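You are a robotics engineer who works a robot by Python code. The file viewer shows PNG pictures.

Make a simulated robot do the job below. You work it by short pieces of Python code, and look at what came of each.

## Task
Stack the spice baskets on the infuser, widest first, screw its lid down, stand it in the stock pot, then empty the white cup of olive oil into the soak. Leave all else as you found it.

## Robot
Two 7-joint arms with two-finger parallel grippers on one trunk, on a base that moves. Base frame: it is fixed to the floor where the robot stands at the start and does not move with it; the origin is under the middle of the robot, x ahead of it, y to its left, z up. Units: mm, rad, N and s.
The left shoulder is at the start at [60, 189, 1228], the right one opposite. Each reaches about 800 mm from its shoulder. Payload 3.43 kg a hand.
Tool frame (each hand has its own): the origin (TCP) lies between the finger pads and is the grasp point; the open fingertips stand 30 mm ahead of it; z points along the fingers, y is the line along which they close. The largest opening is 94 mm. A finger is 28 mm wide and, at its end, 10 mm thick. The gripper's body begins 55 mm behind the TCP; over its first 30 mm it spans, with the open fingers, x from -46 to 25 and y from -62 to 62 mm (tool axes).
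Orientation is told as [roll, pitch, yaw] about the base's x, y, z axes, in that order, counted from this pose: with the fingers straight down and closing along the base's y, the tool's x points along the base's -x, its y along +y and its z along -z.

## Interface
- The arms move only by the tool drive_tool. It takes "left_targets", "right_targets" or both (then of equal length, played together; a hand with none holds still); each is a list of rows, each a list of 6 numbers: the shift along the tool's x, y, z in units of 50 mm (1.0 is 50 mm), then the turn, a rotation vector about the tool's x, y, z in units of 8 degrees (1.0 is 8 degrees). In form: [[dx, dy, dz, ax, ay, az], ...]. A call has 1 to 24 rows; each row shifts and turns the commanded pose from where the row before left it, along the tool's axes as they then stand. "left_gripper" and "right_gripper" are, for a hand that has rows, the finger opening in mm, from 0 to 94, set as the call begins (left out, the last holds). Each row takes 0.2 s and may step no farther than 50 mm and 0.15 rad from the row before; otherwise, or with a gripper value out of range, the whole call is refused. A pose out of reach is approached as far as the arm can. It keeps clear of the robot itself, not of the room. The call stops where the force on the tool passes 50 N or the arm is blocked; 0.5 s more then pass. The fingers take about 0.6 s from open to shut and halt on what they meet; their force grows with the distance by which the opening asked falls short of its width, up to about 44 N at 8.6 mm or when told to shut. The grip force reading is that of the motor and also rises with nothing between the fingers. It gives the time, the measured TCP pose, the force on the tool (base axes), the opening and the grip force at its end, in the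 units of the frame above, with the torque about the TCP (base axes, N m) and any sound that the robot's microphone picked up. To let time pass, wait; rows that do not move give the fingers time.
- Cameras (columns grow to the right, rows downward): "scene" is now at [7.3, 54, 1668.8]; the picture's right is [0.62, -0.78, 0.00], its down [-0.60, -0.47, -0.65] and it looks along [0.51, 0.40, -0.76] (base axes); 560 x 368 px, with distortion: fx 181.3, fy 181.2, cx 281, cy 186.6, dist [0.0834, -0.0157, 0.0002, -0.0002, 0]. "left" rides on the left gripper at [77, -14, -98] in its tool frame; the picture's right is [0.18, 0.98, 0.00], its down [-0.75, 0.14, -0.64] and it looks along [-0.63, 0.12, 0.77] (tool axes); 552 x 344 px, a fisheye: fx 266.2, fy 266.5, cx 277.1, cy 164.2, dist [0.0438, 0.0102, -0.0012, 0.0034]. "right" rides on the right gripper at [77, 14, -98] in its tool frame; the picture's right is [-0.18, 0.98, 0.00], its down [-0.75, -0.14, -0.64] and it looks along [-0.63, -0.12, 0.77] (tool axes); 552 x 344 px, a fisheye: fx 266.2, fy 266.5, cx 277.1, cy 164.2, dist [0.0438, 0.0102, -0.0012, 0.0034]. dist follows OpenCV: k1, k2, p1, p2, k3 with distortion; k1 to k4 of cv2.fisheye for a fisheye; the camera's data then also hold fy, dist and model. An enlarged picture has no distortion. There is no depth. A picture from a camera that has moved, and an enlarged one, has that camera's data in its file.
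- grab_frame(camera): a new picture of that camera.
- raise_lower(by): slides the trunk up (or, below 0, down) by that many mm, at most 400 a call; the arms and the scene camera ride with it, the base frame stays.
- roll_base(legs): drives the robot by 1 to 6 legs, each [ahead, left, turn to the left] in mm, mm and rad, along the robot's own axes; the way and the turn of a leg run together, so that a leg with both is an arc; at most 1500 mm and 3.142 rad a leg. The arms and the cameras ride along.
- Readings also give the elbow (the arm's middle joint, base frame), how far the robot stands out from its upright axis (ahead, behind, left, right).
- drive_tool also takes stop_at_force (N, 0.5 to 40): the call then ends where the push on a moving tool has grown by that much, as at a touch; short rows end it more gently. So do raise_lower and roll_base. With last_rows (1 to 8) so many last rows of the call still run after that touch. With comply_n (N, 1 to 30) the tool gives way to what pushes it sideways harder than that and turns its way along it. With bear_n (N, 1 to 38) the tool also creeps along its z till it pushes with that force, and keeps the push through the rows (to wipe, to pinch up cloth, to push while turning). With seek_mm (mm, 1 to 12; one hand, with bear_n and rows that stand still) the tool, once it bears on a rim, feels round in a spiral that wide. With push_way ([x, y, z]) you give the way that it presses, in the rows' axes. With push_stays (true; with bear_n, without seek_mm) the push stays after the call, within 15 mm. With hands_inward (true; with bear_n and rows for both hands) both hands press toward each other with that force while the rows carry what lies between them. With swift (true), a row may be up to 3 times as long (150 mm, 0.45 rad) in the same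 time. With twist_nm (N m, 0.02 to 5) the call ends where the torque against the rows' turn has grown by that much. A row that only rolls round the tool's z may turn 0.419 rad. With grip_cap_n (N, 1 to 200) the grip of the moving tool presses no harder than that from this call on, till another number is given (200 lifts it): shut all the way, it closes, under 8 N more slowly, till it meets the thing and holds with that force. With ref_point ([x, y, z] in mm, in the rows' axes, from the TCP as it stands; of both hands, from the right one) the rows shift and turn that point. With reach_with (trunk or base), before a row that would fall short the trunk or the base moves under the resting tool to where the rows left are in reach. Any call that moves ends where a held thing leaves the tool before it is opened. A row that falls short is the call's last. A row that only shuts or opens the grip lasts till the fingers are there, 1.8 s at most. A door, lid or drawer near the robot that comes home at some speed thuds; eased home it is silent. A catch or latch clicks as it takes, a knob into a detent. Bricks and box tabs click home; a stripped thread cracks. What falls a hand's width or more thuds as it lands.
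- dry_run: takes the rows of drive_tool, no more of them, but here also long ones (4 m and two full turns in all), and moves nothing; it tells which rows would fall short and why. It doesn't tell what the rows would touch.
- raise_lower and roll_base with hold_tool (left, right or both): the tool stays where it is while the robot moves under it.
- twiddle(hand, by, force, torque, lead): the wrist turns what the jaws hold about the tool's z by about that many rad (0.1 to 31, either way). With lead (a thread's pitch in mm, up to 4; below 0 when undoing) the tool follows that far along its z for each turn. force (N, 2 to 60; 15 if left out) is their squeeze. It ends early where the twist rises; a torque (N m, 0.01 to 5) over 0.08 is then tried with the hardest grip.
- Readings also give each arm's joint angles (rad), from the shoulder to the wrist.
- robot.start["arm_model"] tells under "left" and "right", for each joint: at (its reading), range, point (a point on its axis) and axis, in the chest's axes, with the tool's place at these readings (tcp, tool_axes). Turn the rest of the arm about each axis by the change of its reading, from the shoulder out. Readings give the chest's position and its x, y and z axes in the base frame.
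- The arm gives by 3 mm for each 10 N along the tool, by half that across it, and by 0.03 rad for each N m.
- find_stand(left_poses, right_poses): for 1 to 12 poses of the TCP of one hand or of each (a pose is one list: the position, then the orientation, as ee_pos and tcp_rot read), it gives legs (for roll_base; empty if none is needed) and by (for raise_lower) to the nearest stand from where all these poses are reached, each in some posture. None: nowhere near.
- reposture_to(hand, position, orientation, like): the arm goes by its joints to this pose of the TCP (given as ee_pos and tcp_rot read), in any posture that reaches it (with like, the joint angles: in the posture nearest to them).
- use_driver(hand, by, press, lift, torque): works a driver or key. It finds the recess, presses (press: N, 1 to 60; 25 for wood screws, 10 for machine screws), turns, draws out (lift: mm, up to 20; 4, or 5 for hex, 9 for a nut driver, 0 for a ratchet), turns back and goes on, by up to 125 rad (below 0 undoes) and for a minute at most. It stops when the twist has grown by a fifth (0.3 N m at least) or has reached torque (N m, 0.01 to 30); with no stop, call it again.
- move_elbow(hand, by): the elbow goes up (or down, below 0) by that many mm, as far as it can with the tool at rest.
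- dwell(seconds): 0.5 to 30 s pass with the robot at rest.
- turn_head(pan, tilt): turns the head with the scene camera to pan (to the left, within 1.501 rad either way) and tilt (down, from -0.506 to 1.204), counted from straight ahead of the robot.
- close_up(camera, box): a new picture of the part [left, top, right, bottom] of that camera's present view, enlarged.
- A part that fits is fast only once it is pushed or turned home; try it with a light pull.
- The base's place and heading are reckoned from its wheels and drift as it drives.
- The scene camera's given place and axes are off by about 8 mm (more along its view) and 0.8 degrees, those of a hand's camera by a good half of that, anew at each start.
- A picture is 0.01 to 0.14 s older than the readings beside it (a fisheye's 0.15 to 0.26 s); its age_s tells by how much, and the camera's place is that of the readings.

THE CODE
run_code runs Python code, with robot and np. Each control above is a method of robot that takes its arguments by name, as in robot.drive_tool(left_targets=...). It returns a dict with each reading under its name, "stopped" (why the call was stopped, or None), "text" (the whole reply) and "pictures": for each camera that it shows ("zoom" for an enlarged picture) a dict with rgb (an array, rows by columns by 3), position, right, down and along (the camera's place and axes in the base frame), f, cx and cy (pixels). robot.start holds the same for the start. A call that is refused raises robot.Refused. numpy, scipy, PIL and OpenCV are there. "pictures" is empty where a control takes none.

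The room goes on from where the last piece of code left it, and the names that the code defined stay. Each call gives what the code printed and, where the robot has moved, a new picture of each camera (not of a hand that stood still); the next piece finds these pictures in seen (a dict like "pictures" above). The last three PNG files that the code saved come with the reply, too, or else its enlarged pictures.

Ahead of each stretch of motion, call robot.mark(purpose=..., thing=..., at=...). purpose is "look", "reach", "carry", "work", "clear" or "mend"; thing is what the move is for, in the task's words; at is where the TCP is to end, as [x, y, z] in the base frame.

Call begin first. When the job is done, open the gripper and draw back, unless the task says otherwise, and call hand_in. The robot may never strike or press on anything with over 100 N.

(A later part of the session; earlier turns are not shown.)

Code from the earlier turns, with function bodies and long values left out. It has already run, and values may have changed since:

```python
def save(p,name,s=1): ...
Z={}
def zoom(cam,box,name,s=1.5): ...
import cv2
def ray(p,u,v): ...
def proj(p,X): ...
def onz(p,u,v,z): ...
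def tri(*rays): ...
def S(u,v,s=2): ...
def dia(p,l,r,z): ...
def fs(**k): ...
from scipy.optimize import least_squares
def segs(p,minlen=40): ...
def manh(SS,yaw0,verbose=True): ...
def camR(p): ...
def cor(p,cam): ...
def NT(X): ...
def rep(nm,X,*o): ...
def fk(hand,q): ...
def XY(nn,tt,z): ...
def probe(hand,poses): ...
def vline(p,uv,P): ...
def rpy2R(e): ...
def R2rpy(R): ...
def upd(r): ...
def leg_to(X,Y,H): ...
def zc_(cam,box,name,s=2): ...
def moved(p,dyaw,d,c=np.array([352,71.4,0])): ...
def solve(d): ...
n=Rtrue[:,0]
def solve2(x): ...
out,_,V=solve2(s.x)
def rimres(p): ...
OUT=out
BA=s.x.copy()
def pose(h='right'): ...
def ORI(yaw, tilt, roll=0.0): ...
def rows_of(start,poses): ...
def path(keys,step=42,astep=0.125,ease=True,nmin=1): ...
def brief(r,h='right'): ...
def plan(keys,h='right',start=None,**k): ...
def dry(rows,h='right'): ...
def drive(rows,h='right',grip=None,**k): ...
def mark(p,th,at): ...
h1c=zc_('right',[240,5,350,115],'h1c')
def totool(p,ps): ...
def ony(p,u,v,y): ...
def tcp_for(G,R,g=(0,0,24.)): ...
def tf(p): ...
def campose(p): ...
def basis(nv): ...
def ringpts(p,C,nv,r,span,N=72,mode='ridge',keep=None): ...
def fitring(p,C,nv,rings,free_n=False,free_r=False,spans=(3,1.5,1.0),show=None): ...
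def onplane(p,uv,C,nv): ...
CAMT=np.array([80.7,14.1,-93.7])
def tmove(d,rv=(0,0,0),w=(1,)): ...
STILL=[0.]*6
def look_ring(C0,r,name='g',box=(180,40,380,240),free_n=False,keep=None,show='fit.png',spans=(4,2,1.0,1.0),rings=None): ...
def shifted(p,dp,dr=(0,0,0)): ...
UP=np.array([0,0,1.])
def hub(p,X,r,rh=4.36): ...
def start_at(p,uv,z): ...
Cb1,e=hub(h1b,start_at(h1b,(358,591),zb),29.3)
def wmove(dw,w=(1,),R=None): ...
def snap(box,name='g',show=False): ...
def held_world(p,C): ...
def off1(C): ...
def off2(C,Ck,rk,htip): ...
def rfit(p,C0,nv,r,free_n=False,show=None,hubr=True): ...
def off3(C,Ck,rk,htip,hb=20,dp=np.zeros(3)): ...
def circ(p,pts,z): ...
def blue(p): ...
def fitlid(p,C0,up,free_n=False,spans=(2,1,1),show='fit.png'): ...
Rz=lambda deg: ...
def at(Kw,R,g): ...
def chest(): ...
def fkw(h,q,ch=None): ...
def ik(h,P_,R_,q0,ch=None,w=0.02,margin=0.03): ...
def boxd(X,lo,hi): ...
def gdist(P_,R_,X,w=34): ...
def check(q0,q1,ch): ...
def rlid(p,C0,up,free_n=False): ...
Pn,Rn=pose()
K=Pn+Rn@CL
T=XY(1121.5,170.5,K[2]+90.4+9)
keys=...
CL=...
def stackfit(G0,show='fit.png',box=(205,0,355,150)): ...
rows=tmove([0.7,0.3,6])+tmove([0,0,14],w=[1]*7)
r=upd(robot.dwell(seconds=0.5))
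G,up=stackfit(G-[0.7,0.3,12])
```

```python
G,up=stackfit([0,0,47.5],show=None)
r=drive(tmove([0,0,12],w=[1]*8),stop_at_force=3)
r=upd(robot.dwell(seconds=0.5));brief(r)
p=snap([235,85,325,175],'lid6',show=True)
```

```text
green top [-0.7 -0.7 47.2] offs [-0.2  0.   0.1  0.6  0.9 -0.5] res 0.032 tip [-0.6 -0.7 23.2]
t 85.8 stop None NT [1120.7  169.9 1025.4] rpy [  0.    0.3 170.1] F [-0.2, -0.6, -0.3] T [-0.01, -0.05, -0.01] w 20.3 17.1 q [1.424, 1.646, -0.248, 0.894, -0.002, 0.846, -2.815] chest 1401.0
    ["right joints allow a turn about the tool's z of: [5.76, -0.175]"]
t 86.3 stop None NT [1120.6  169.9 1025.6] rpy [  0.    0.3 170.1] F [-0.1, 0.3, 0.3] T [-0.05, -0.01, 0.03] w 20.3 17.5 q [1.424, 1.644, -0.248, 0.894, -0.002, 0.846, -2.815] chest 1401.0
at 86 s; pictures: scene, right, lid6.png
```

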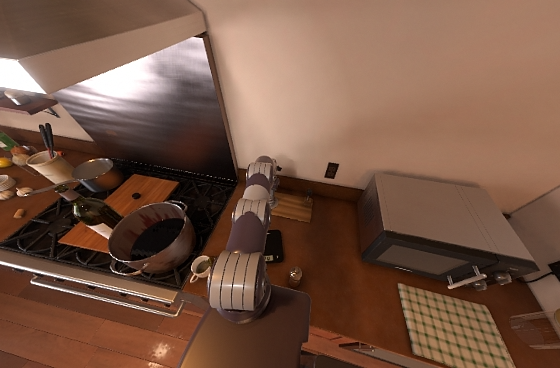

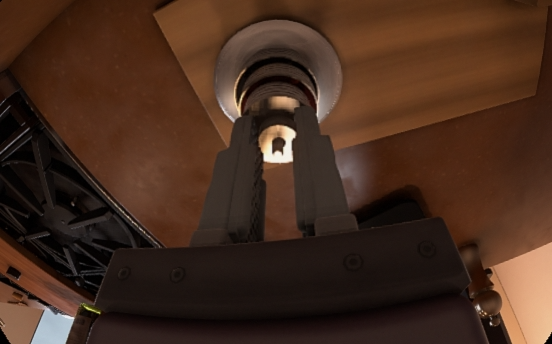

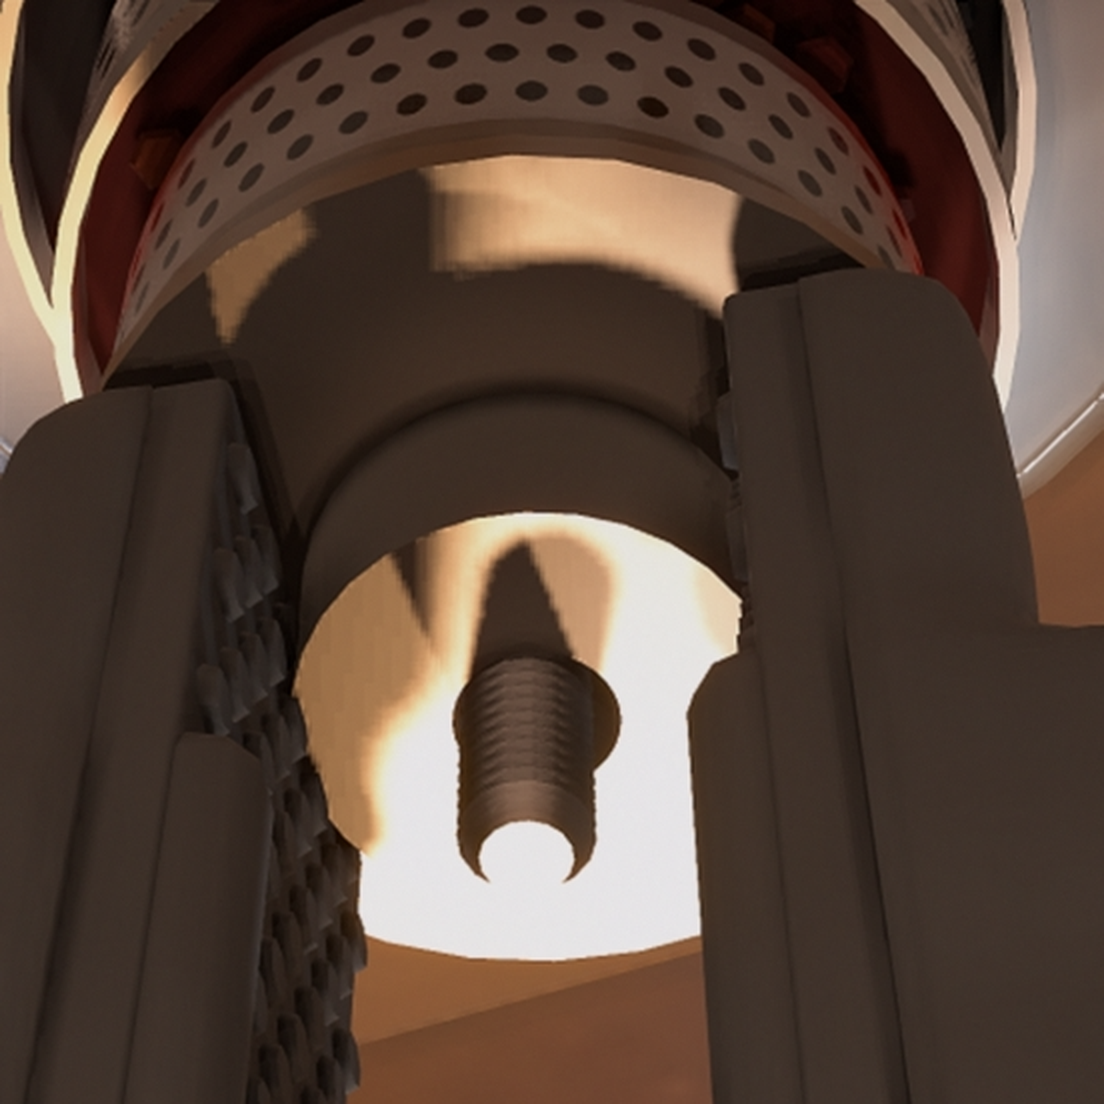

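```python
p=snap([380,0,552,120],'n1',show=True)
p=snap([60,0,300,160],'n2',show=True)
s6=zc_('scene',[262,172,326,230],'s6')
```

```text
at 86 s; pictures: n1.png, n2.png, s6.png
```

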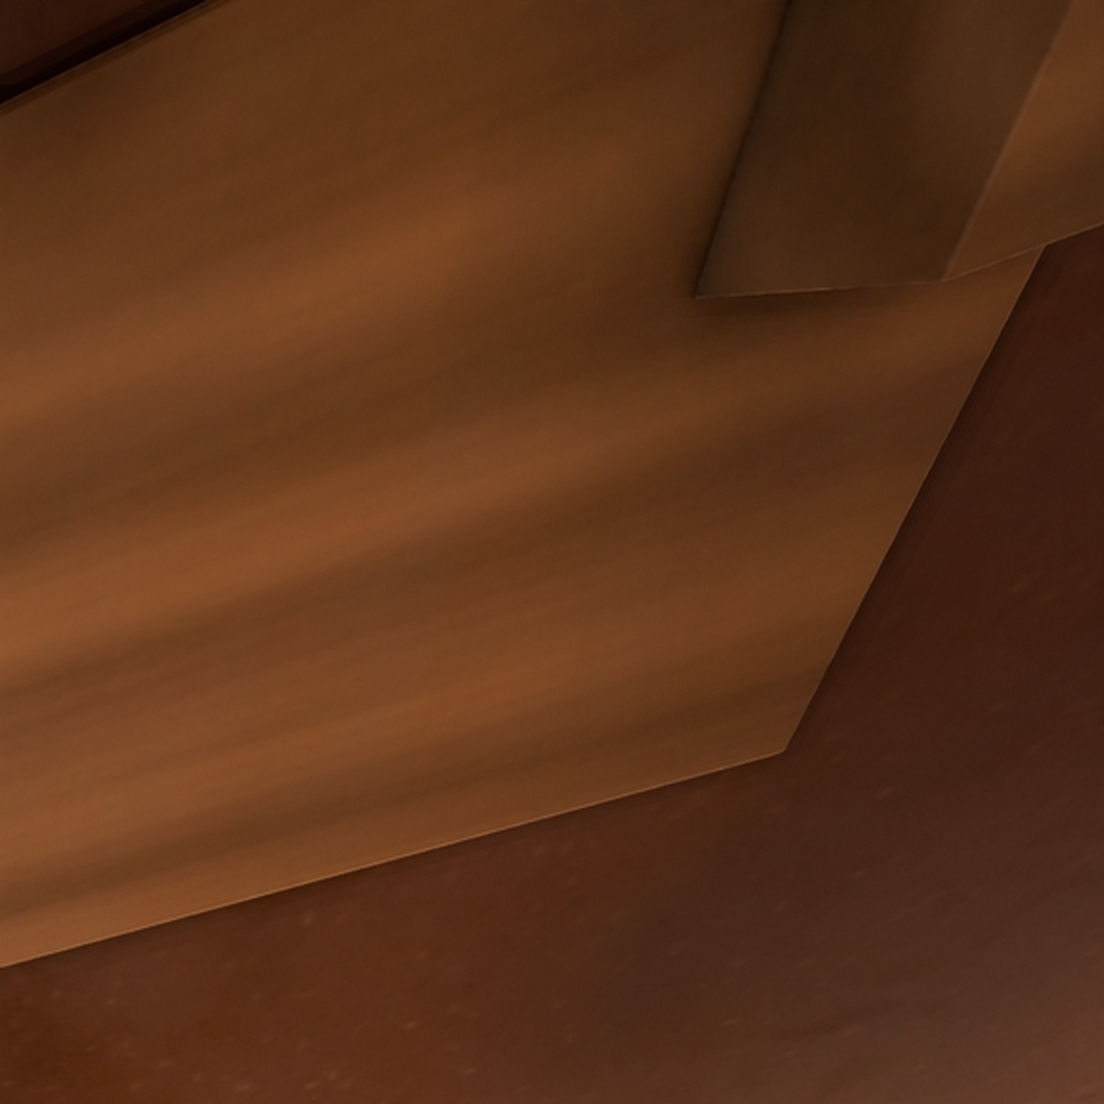

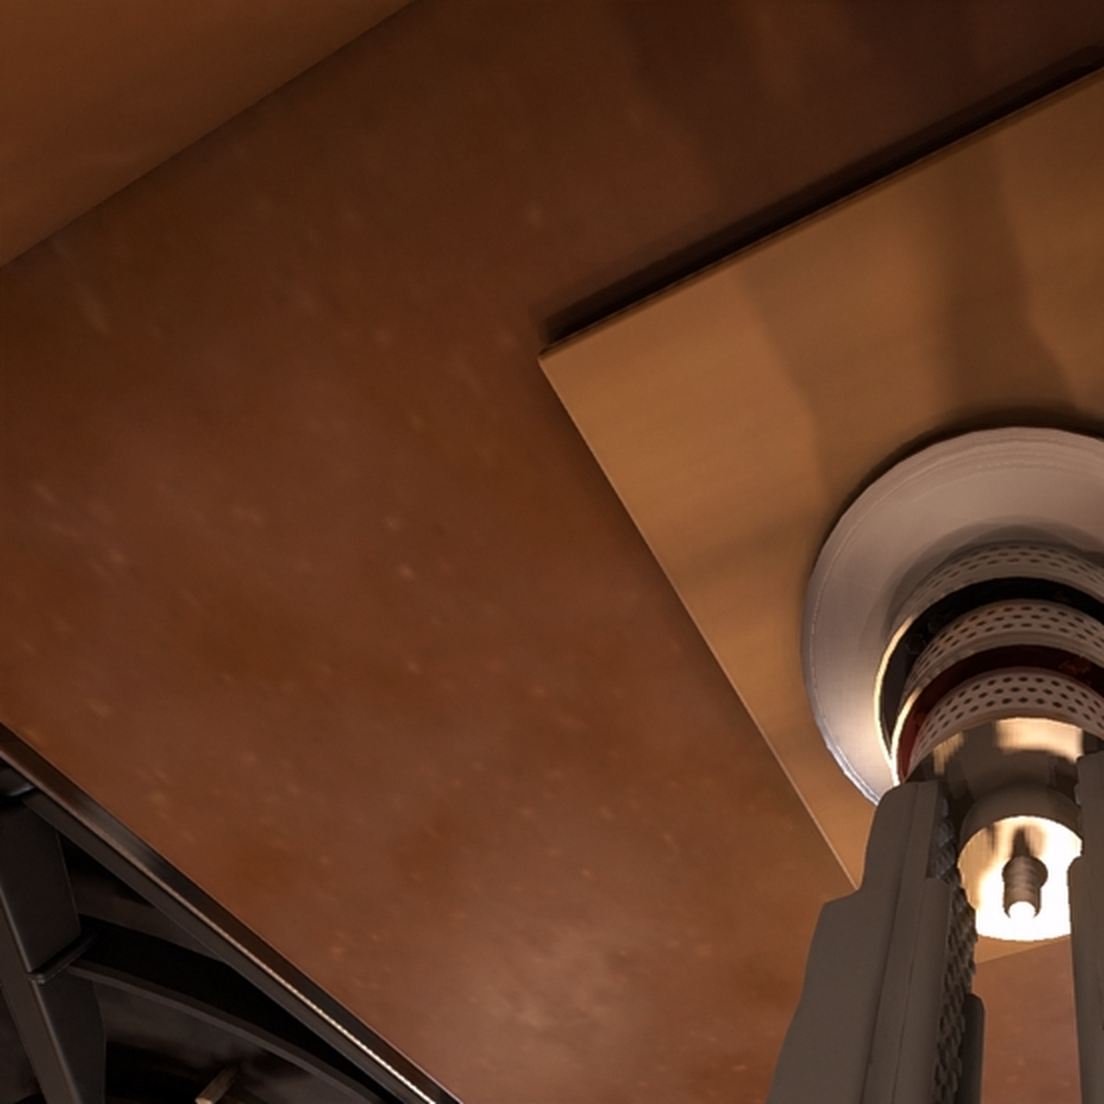

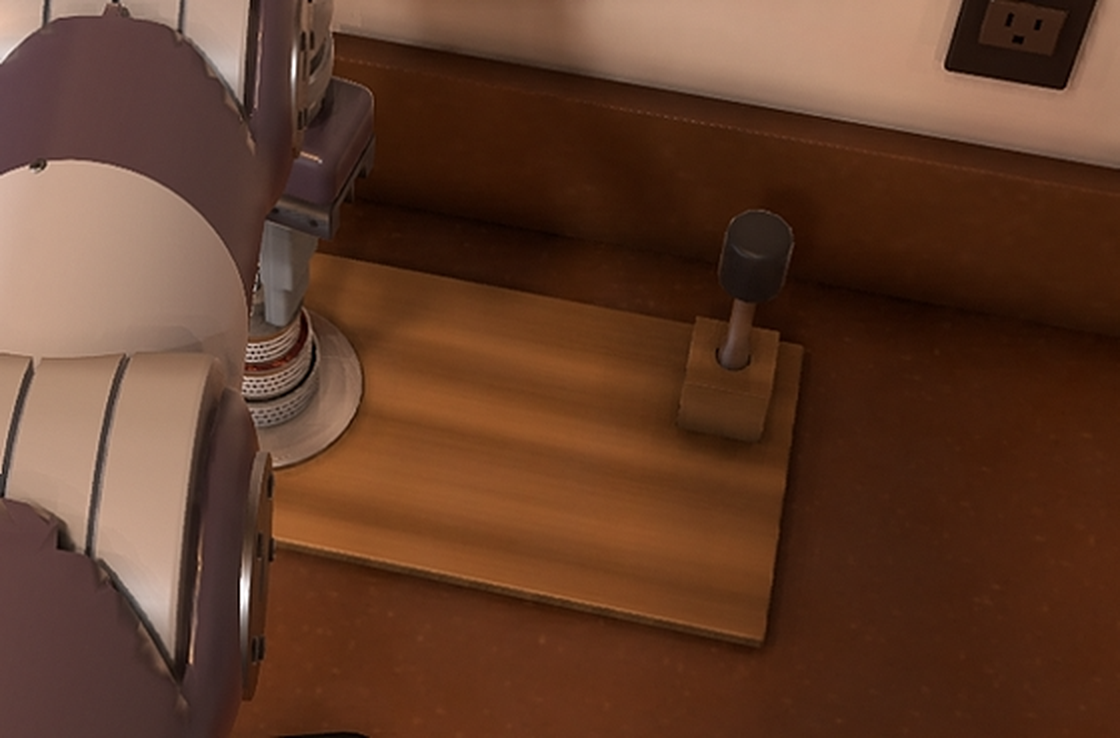

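```python
p=Z['n2'];zc2=held_world(p,CL)[2]-12.2-2-66.5-12
print('counter z (cam)',zc2,'backsplash',NT(onz(p,*S(0,268),zc2)),NT(onz(p,*S(415,0),zc2)),'post',NT(held_world(p,CL)))
r=drive(tmove([0,0,3],w=[1,1,1]),stop_at_force=2.5)
Pn,Rn=pose();LIDTOP=Pn+Rn@CL;print(NT(LIDTOP))
HT=XY(1163,-48,1050)
RH=ORI(150,-8);GH=np.array([0,0,-3.])
for tl in (-6,-8,-10):
    R_=ORI(150,tl)
    for dz in (0,55):
        qg,e=ik('right',HT-R_@GH+[0,0,dz],R_,[1.8,1.5,-.2,.9,0,.85,-2.8]);print(tl,dz,np.round(qg,2).tolist(),round(e,1))
```

```text
counter z (cam) 915.1435780285618 backsplash [1254.3  325.2  915.1] [1254.1  225.3  915.1] post [1117.9  169.8 1007.8]
t 87.8 stop stopped in row 3 (right hand): the force on the tool changed by as much as was asked; the commanded pose now lies on the row's line, as far along as the tool got NT [1121.   170.  1023.8] rpy [   0.1    0.1 -189.9] F [-0.5, 0.1, 0.4] T [-0.06, -0.01, 0.0] w 20.3 17.1 q [1.424, 1.653, -0.248, 0.88, -0.002, 0.853, -2.813] chest 1401.0
    ["right joints allow a turn about the tool's z of: [5.76, -0.175]", "stopped in row 3 (right hand): the force on the tool changed by as much as was asked; the commanded pose now lies on the row's line, as far along as the tool got"]
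[1120.4  169.9 1002.6]
-6 0 [1.79, 1.71, -0.22, 0.6, -0.04, 0.93, -2.81] 4.9
-6 55 [1.79, 1.53, -0.22, 0.78, -0.04, 0.93, -2.81] 3.2
-8 0 [1.79, 1.72, -0.23, 0.59, -0.05, 0.92, -2.8] 0.0
-8 55 [1.79, 1.53, -0.23, 0.81, -0.06, 0.89, -2.8] 0.0
-10 0 [1.78, 1.66, -0.21, 0.72, -0.07, 0.81, -2.78] 0.0
-10 55 [1.78, 1.48, -0.21, 0.89, -0.07, 0.81, -2.78] 0.0
at 88 s; pictures: scene
```

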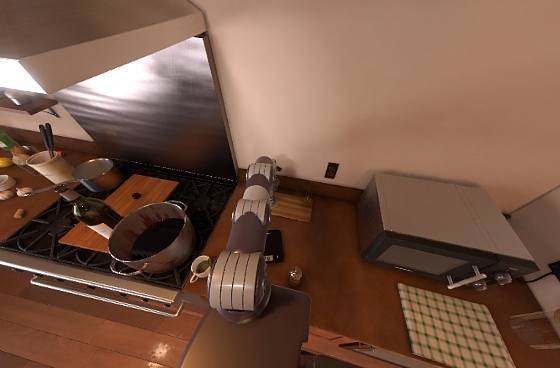

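```python
RH=ORI(150,-10)
mark('clear','infuser lid',Pn+[0,0,40])
r=drive([STILL],grip=32)
mark('reach',"infuser's screw handle",HT-RH@GH)
hov=HT-RH@GH+XY(-8,4,52)
keys=[(Pn+XY(0,-3,38),ORI(169,-1)),(Pn+XY(10,-60,76),ORI(162,-5)),(hov+XY(-4,40,6),ORI(153,-9)),(hov,RH)]
rows=plan(keys,step=34)+[STILL]*3;dry(rows)
r=drive(rows,grip=48)
p=snap([200,10,360,170],'hd1',show=True)
```

```text
t 88.5 stop None NT [1121.6  168.5 1021.9] rpy [   0.1    0.  -189.9] F [0.2, -0.7, 0.9] T [0.0, 0.01, -0.01] w 32.3 0.0 q [1.426, 1.656, -0.248, 0.876, -0.002, 0.857, -2.815] chest 1401.0
    ["right joints allow a turn about the tool's z of: [5.76, -0.175]"]
12 rows: every row is in reach
t 91.8 stop None NT [1154.5  -43.7 1099.5] rpy [ -0.2  10.1 149.8] F [0.3, 0.5, 0.0] T [0.0, -0.04, -0.02] w 48.6 0.1 q [1.78, 1.45, -0.218, 0.998, -0.075, 0.74, -2.77] chest 1400.9
    ["right joints allow a turn about the tool's z of: [5.76, -0.175]"]
at 92 s; pictures: scene, right, hd1.png
```

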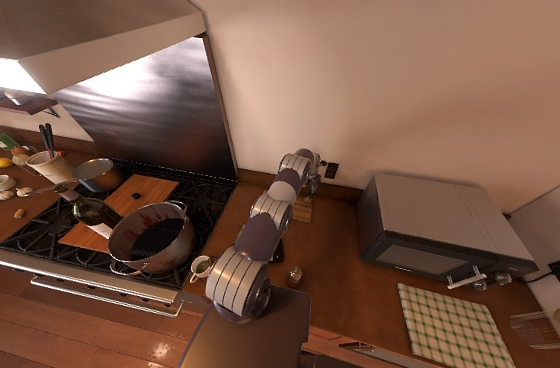

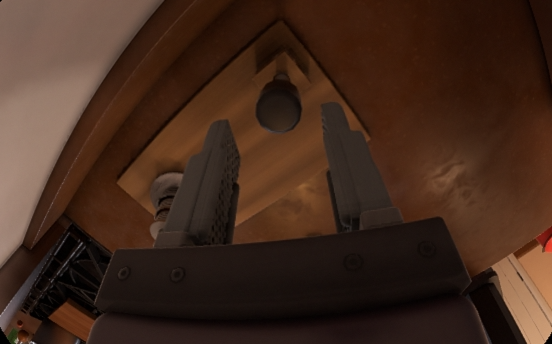

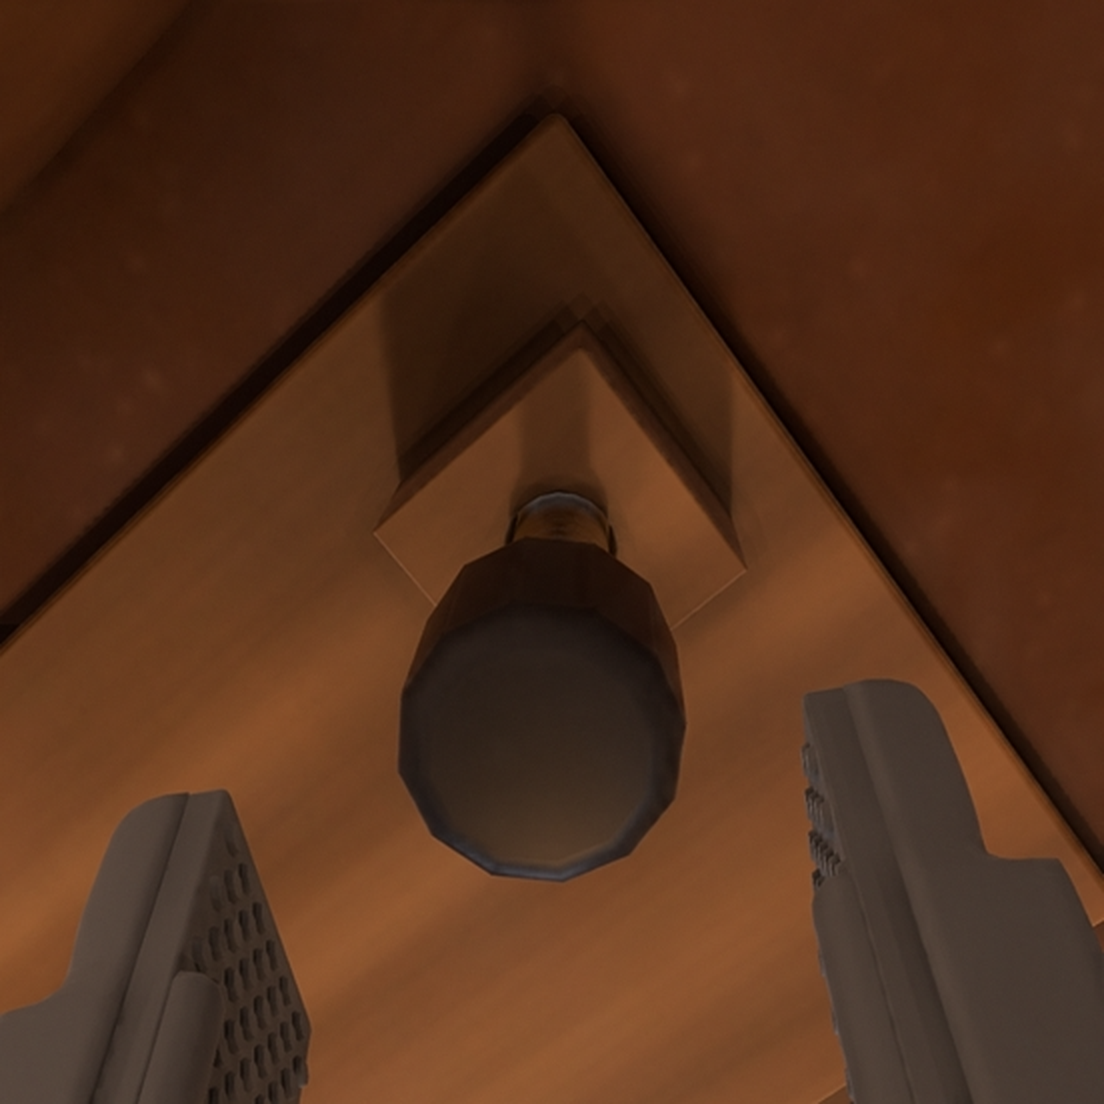

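```python
p=Z['hd1'];Pc,Rc=campose(p);up=Rc.T@UP;q=tf(p)
for z in (962,966,970):
    X=[onz(p,*S(*u),z) for u in [(578,347),(374,532),(746,570)]];print(z,np.linalg.norm(X[0]-X[1]).round(1),np.linalg.norm(X[0]-X[2]).round(1),NT((X[1]+X[2])/2))
print('top tri',*(lambda o:(NT(o[0]),o[1]))(tri(ray(p,*S(543,762)),ray(shifted(V['s4'],XY(-2,-3,8)),*S(977,113)))))
ring=[(402,697),(398,768),(430,833),(490,871),(562,881),(630,855),(675,797),(686,722)]
low=[(465,566),(522,538),(591,544),(649,582)]
for z in (1045,1050,1055,1060):
    c_,r_,e=circ(p,ring,z);print(z,NT(c_),round(r_,2),round(e,2))
for z in (1015,1020,1025,1030):
    X=np.array([onz(p,*S(*u),z) for u in low]);print(z,np.linalg.norm(np.diff(X,axis=0),axis=1),NT(X.mean(0)))
v4=V['s4'];Pv=OUT['drv'][0]
print('s4 dia',dia(v4,(931,105),(1023,122),Pv[2]),'grip bottom front',vline(v4,S(965,211),Pv-n*15),'top front',vline(v4,S(975,145),Pv-n*15),'sleeve top',vline(v4,S(946,282),Pv),'stem d',dia(v4,(940,235),(968,240),1000),'sleeve d',dia(v4,(924,295),(964,301),960))
```

```text
962 39.6 40.0 [1159.3  -46.3  962. ]
966 38.9 39.4 [1159.9  -46.9  966. ]
970 38.3 38.7 [1160.5  -47.6  970. ]
top tri [1160.7  -48.1 1061.2] [0.0, 0.0]
1045 [1158.   -44.9 1045. ] 15.52 0.18
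1050 [1159.2  -46.2 1050. ] 15.05 0.17
1055 [1160.4  -47.4 1055. ] 14.58 0.16
1060 [1161.6  -48.6 1060. ] 14.11 0.16
1015 [7.5 8.1 8.2] [1167.3  -53.9 1015. ]
1020 [7.3 7.9 8. ] [1168.1  -54.8 1020. ]
1025 [7.2 7.7 7.8] [1168.9  -55.6 1025. ]
1030 [7.  7.5 7.6] [1169.6  -56.4 1030. ]
s4 dia 29.73619168772398 grip bottom front (np.float64(1016.9009296778344), [0.7, 0.7]) top front (np.float64(1047.5741938764468), [0.3, 0.3]) sleeve top (np.float64(964.9504341110801), [0.1, 0.1]) stem d 9.293896838062135 sleeve d 13.687271214725634
at 92 s; pictures: none, as the robot has not moved
```

```python
c_,r_,e=circ(p,ring,1051);CH=CAMT+Rc.T@(c_-p['position']);print(CH,up)
GH=np.array([0,0,14.])+16*up
mark('reach',"infuser's screw handle",Pc+Rc@(CH-GH))
r=drive(tmove(CH-GH,w=(2,3,2,1))+[STILL]*2,grip=44)
p=snap([200,50,360,220],'hd2',show=True)
```

```text
[ 0.3  0.4 53.3] [ 0.2 -0.  -1. ]
t 93.1 stop None NT [1159.2  -49.5 1045.5] rpy [ -0.2  10.1 149.8] F [0.0, 0.8, 0.0] T [0.02, -0.01, -0.01] w 44.5 0.1 q [1.787, 1.648, -0.218, 0.763, -0.07, 0.782, -2.78] chest 1400.9
    ["right joints allow a turn about the tool's z of: [5.76, -0.175]"]
at 93 s; pictures: scene, right, hd2.png
```

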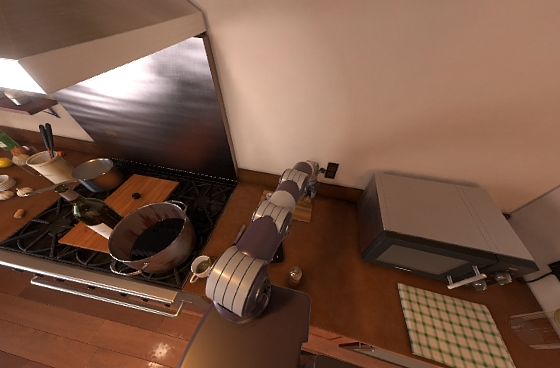

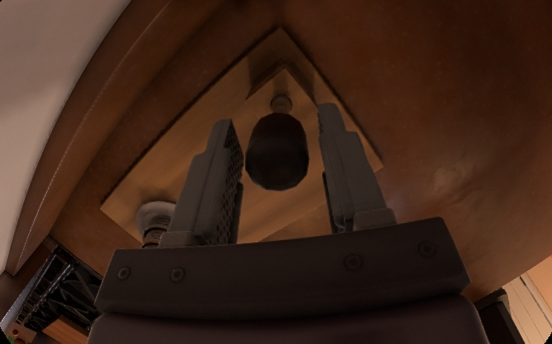

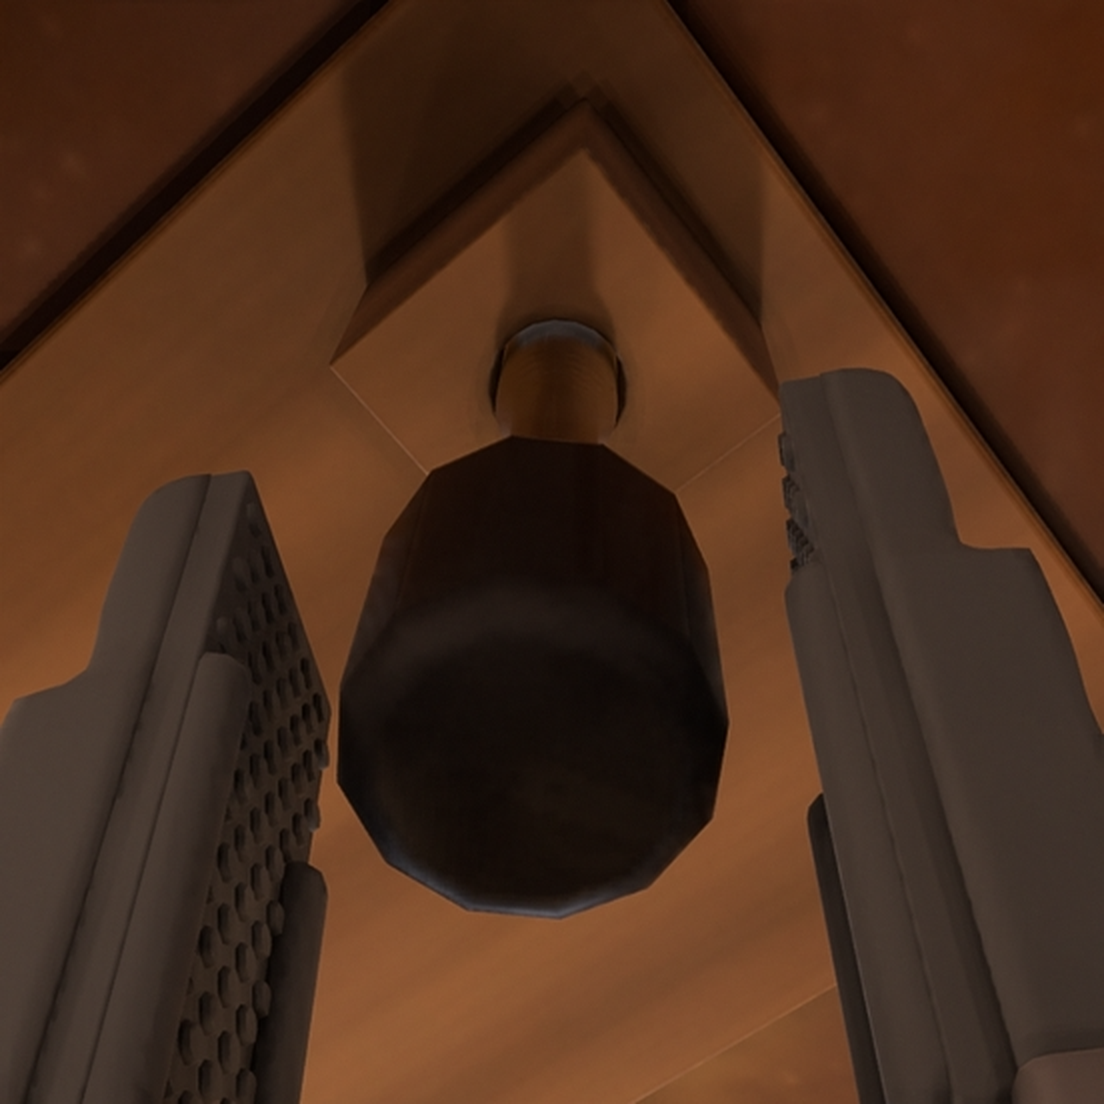

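```python
p2=Z['hd2'];Pc2,Rc2=campose(p2);up=Rc2.T@UP
top2=[(341,690),(337,778),(385,860),(470,910),(561,919),(648,887),(711,818),(729,722)]
low2=[(385,538),(431,471),(513,436),(603,443),(675,493),(710,571)]
def circ_t(q,pts,nv,r,C0):
    D=np.array([ray(q,*S(*u))[1] for u in pts]);o=q['position']
    def res(c):
        X=o+D*(((c-o)@nv)/(D@nv))[:,None];return np.linalg.norm(X-c,axis=1)-r
    s=least_squares(res,C0);return s.x,np.abs(s.fun).max()
for r_ in (14.8,15,15.3):
    a1=circ_t(tf(p),ring,up,r_,CH)[0];a2=circ_t(tf(p2),top2,up,r_,GH)[0];b2=circ_t(tf(p2),low2,up,r_,GH-30*up)[0];print(r_,a1,a2,b2,'moved',a1-a2)
X1=[tri(ray(p,*S(*u)),ray(p2,*S(*v))) for u,v in zip(ring,top2)];print([round(x[0][2],1) for x in X1])
```

```text
14.8 [-22.4  -3.8  29.1] [ 4.1  0.  -2.3] [ 0.1  0.5 24.6] moved [-26.4  -3.8  31.4]
15 [-23.8  -4.   30.7] [ 3.  -0.2 -1.1] [-1.   0.3 26.2] moved [-26.8  -3.9  31.8]
15.3 [-25.9  -4.4  33.2] [ 1.5 -0.4  0.8] [-2.6  0.  28.6] moved [-27.3  -4.   32.4]
[np.float64(1156.4), np.float64(1156.4), np.float64(1156.4), np.float64(1156.4), np.float64(1156.4), np.float64(1156.4), np.float64(1156.4), np.float64(1156.4)]
at 93 s; pictures: none, as the robot has not moved
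```

```python
r=drive([STILL],grip=0,grip_cap_n=18)
Pn,Rn=pose()
mark('carry',"infuser's screw handle",XY(1121,170,1135))
if 26<r['right_width']<32:
    r=drive(wmove([0,0,42],w=(1,2,2,2)),stop_at_force=8)
    if not r['stopped']:
        Pn,Rn=pose()
        r=drive(plan([(Pn+XY(-3,6,22),Rn),(Pn+XY(-14,45,52),Rz(5)@Rn),(Pn+XY(-25,110,62),Rz(12)@Rn)],step=30)+[STILL]*3)
    p=snap([220,50,340,200],'hd3',show=True)
```

```text
t 94.5 stop None NT [1161.3  -47.2 1044.4] rpy [  0.2   9.9 149.9] F [-0.1, 0.0, 0.0] T [-0.03, 0.04, -0.02] w 29.4 16.9 q [1.784, 1.656, -0.222, 0.747, -0.079, 0.796, -2.775] chest 1400.9
    ["right joints allow a turn about the tool's z of: [5.76, -0.175]"]
t 96.6 stop None NT [1160.7  -49.3 1086.2] rpy [  0.1   9.9 149.9] F [-0.2, 0.3, -2.0] T [-0.02, -0.01, -0.03] w 29.4 16.5 q [1.789, 1.518, -0.213, 0.88, -0.077, 0.789, -2.779] chest 1400.9
    ["right joints allow a turn about the tool's z of: [5.76, -0.175]"]
t 98.6 stop None NT [1135.5   61.6 1148.7] rpy [  0.2  10.1 162.1] F [0.5, -0.3, -1.2] T [-0.01, 0.0, 0.04] w 29.4 17.1 q [1.602, 1.176, -0.134, 1.288, -0.084, 0.642, -2.789] chest 1400.9
    ["right joints allow a turn about the tool's z of: [5.76, -0.175]"]
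at 99 s; pictures: scene, right, hd3.png
```

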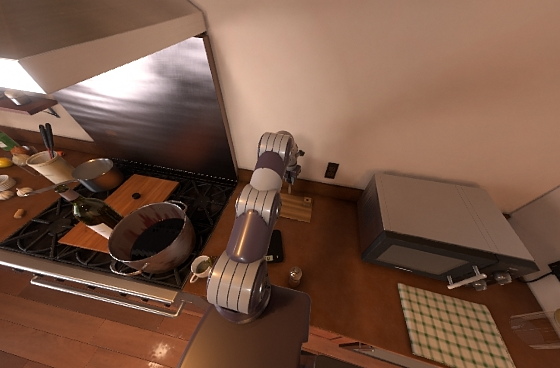

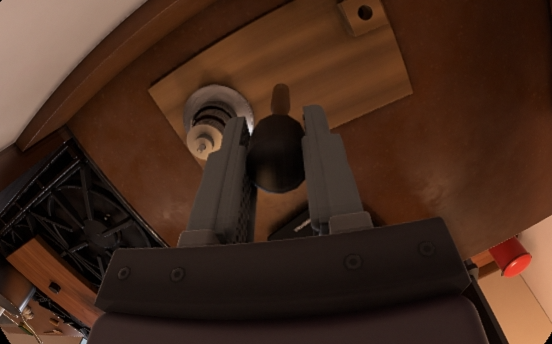

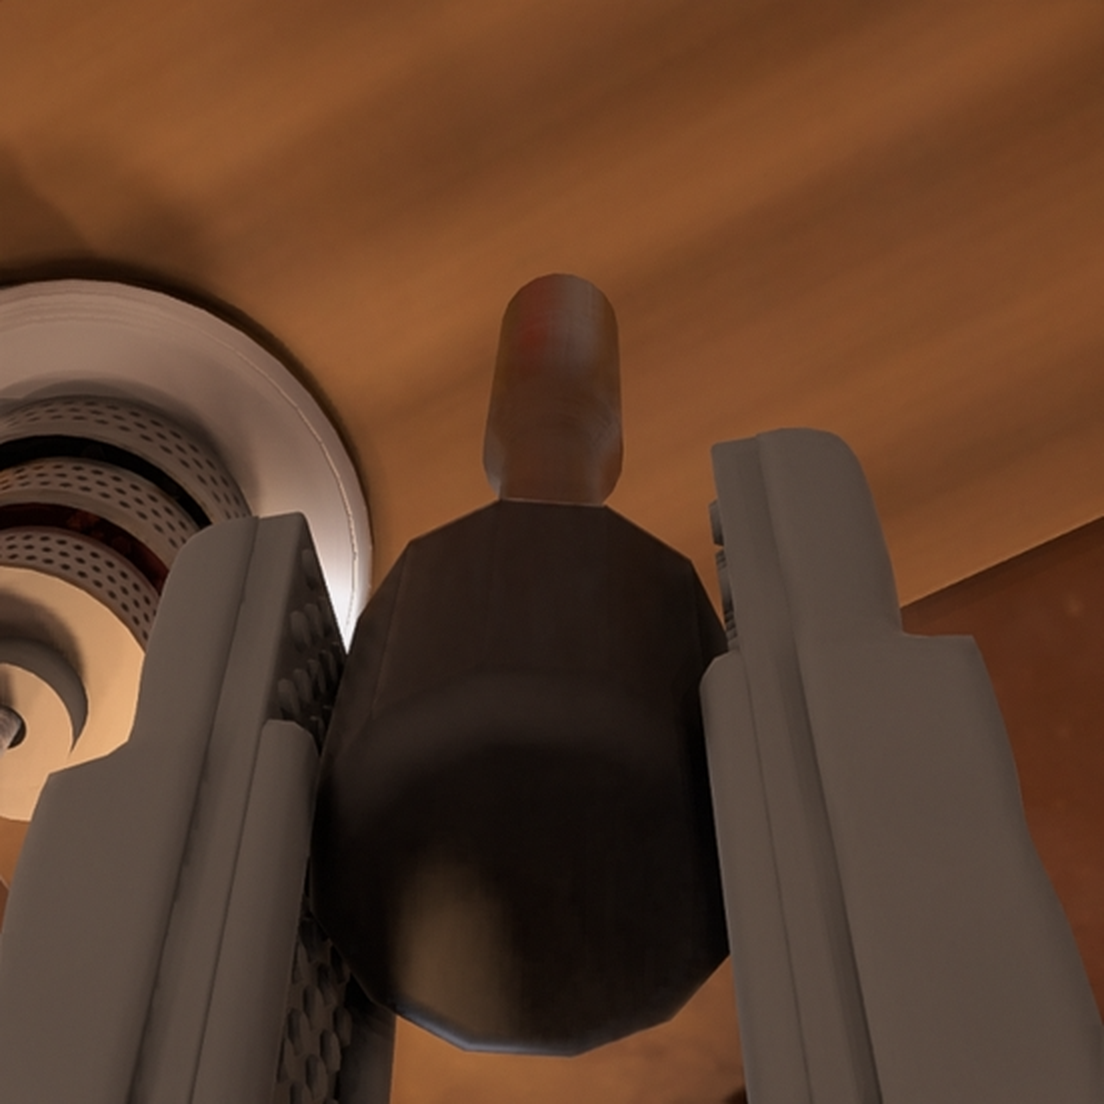

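```python
p3=Z['hd3'];Pc3,Rc3=campose(p3);up=Rc3.T@UP
s7=zc_('scene',[272,150,318,212],'s7')
pb=snap([335,0,400,45],'hole',show=True)
pe=snap([255,72,307,124],'end',show=True)
```

```text
at 99 s; pictures: s7.png, hole.png, end.png
```

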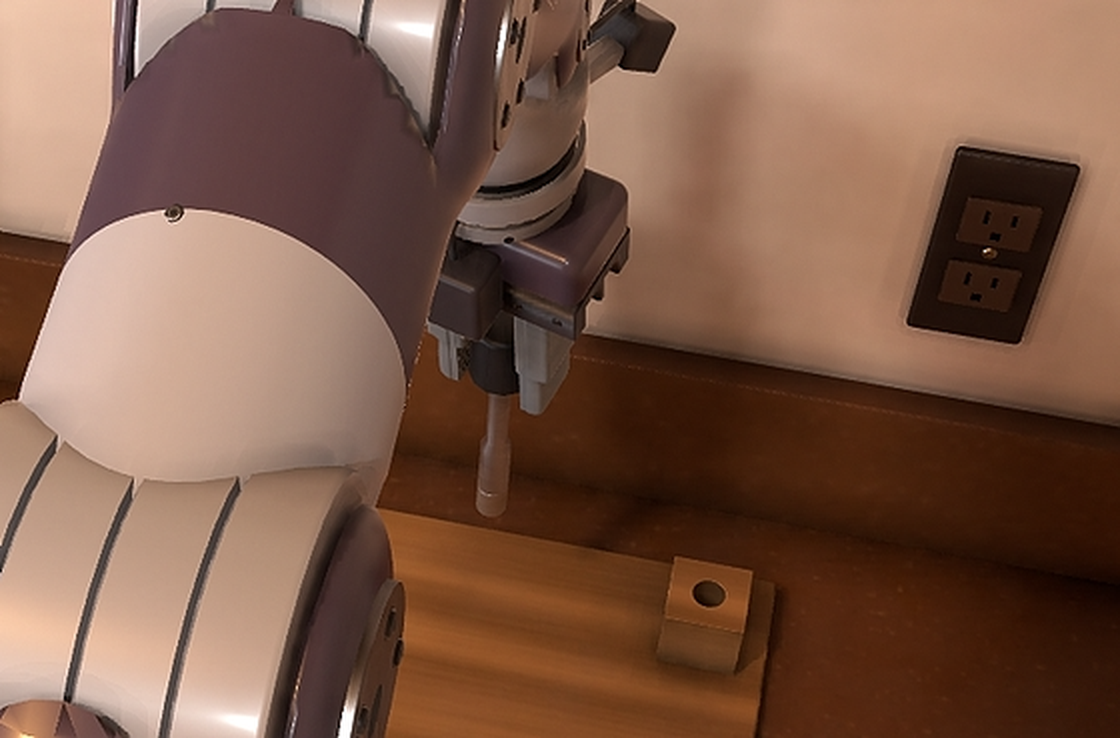

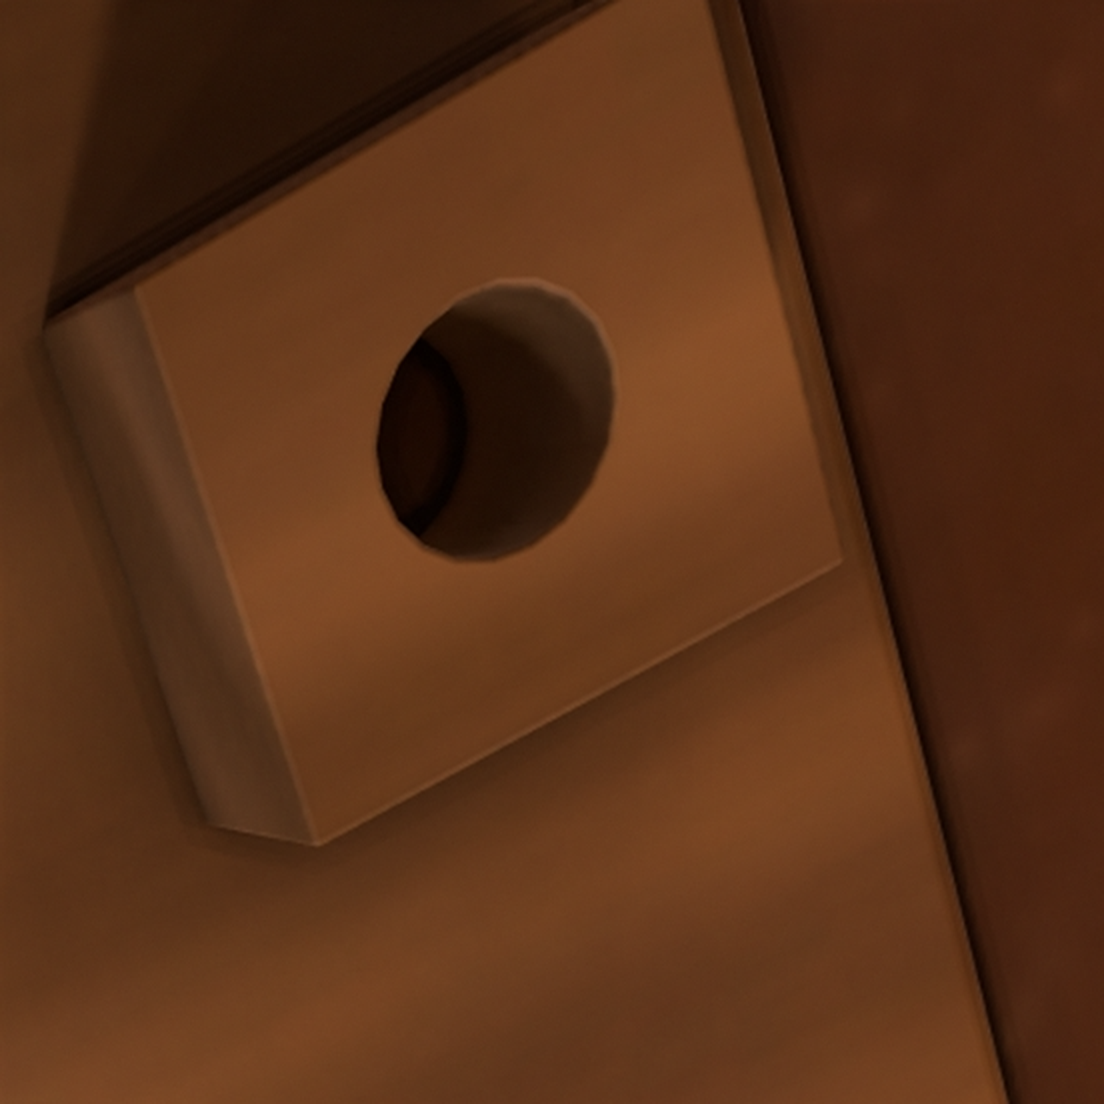

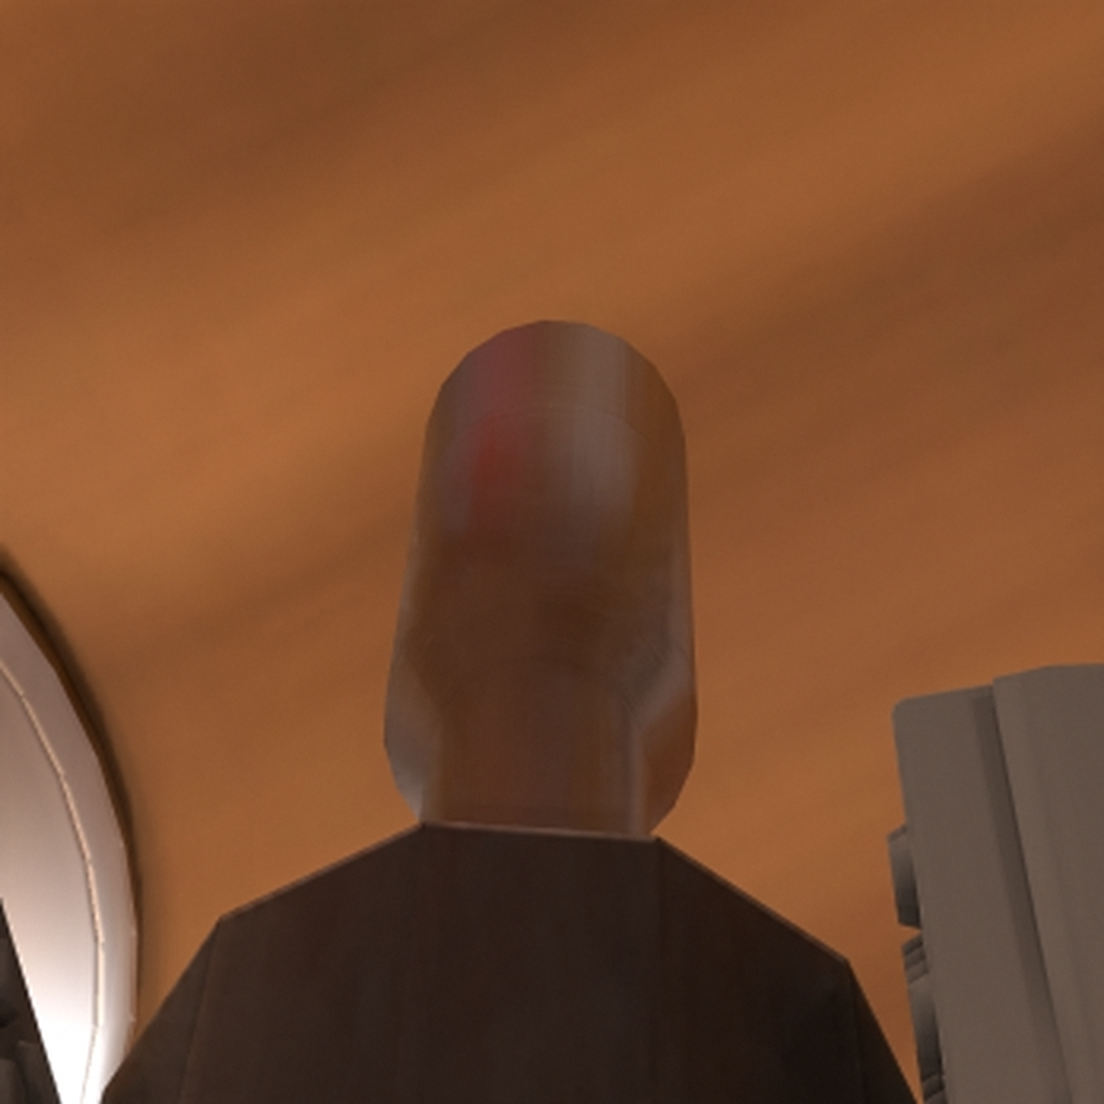

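```python
def fithandle(sets,x0):
    def un(x):
        a_=np.array([x[3],x[4],1.]);return x[:3],a_/np.linalg.norm(a_)
    def res(x):
        c0,a_=un(x);out=[]
        for q,pts,s_,r_,w in sets:
            D=np.array([ray(q,*S(*u))[1] for u in pts]);o=q['position'];c=c0+a_*(s_ if s_ is not None else x[5])
            X=o+D*(((c-o)@a_)/(D@a_))[:,None];out+=list(w*(np.linalg.norm(X-c,axis=1)-(r_ if r_ else x[6])))
        return np.r_[out,(x[5]-27.5)*.3,(x[6]-7)*.01]
    s=least_squares(res,x0);c0,a_=un(s.x);return c0,a_,s.x,np.abs(s.fun).max()
endpts=[(428,425),(441,388),(470,350),(503,330),(546,320),(590,325),(628,342),(660,370),(679,402),(685,440)]
for L in (119,122,125):
    c0,ax,x,e=fithandle([(tf(p3),[(375,1000),(466,1051),(574,1055),(670,1020),(727,955)],0,15,1),(tf(p3),[(410,541),(499,499),(606,505),(692,559)],None,15,1),(tf(pe),endpts,L,None,1)],[3,0,-1,-.15,0,27.5,7])
    print(L,c0,np.degrees(ax)[:2],x[5:].round(2).tolist(),round(e,2),'end',c0+ax*L,'world axis',np.degrees(NT(Rc3@ax))[:2])
# scene view check of the end's height
s7c=shifted(s7,camR(s7)@BA[2:5])
c0,ax,x,e=fithandle([(tf(p3),[(375,1000),(466,1051),(574,1055),(670,1020),(727,955)],0,15,1),(tf(p3),[(410,541),(499,499),(606,505),(692,559)],None,15,1),(tf(pe),endpts,122,None,1)],[3,0,-1,-.15,0,27.5,7])
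print([(s_,((proj(s7c,Pc3+Rc3@(c0+ax*s_)-n*r_)[0]+.5)*2).round().tolist()) for s_,r_ in ((27.5,15),(112,7),(122,7))])
```

```text
119 [ 3.5 -0.  -3.4] [-8.2  0.3] [27.88, 6.98] 0.45 end [-13.6   0.5 114.4] world axis [ 1.6 -0.9]
122 [ 3.9  0.  -3.6] [-8.8  0.2] [27.86, 7.07] 0.46 end [-14.8   0.4 117. ] world axis [ 1.2 -0.6]
125 [ 4.2  0.1 -3.8] [-9.3  0. ] [27.85, 7.16] 0.46 end [-16.    0.2 119.6] world axis [ 0.7 -0.3]
[(27.5, [507.0, 400.0]), (112, [501.0, 505.0]), (122, [500.0, 519.0])]
at 99 s; pictures: none, as the robot has not moved
```

```python
pl=snap([170,110,240,180],'lp',show=True)
```

```text
at 99 s; pictures: lp.png
```

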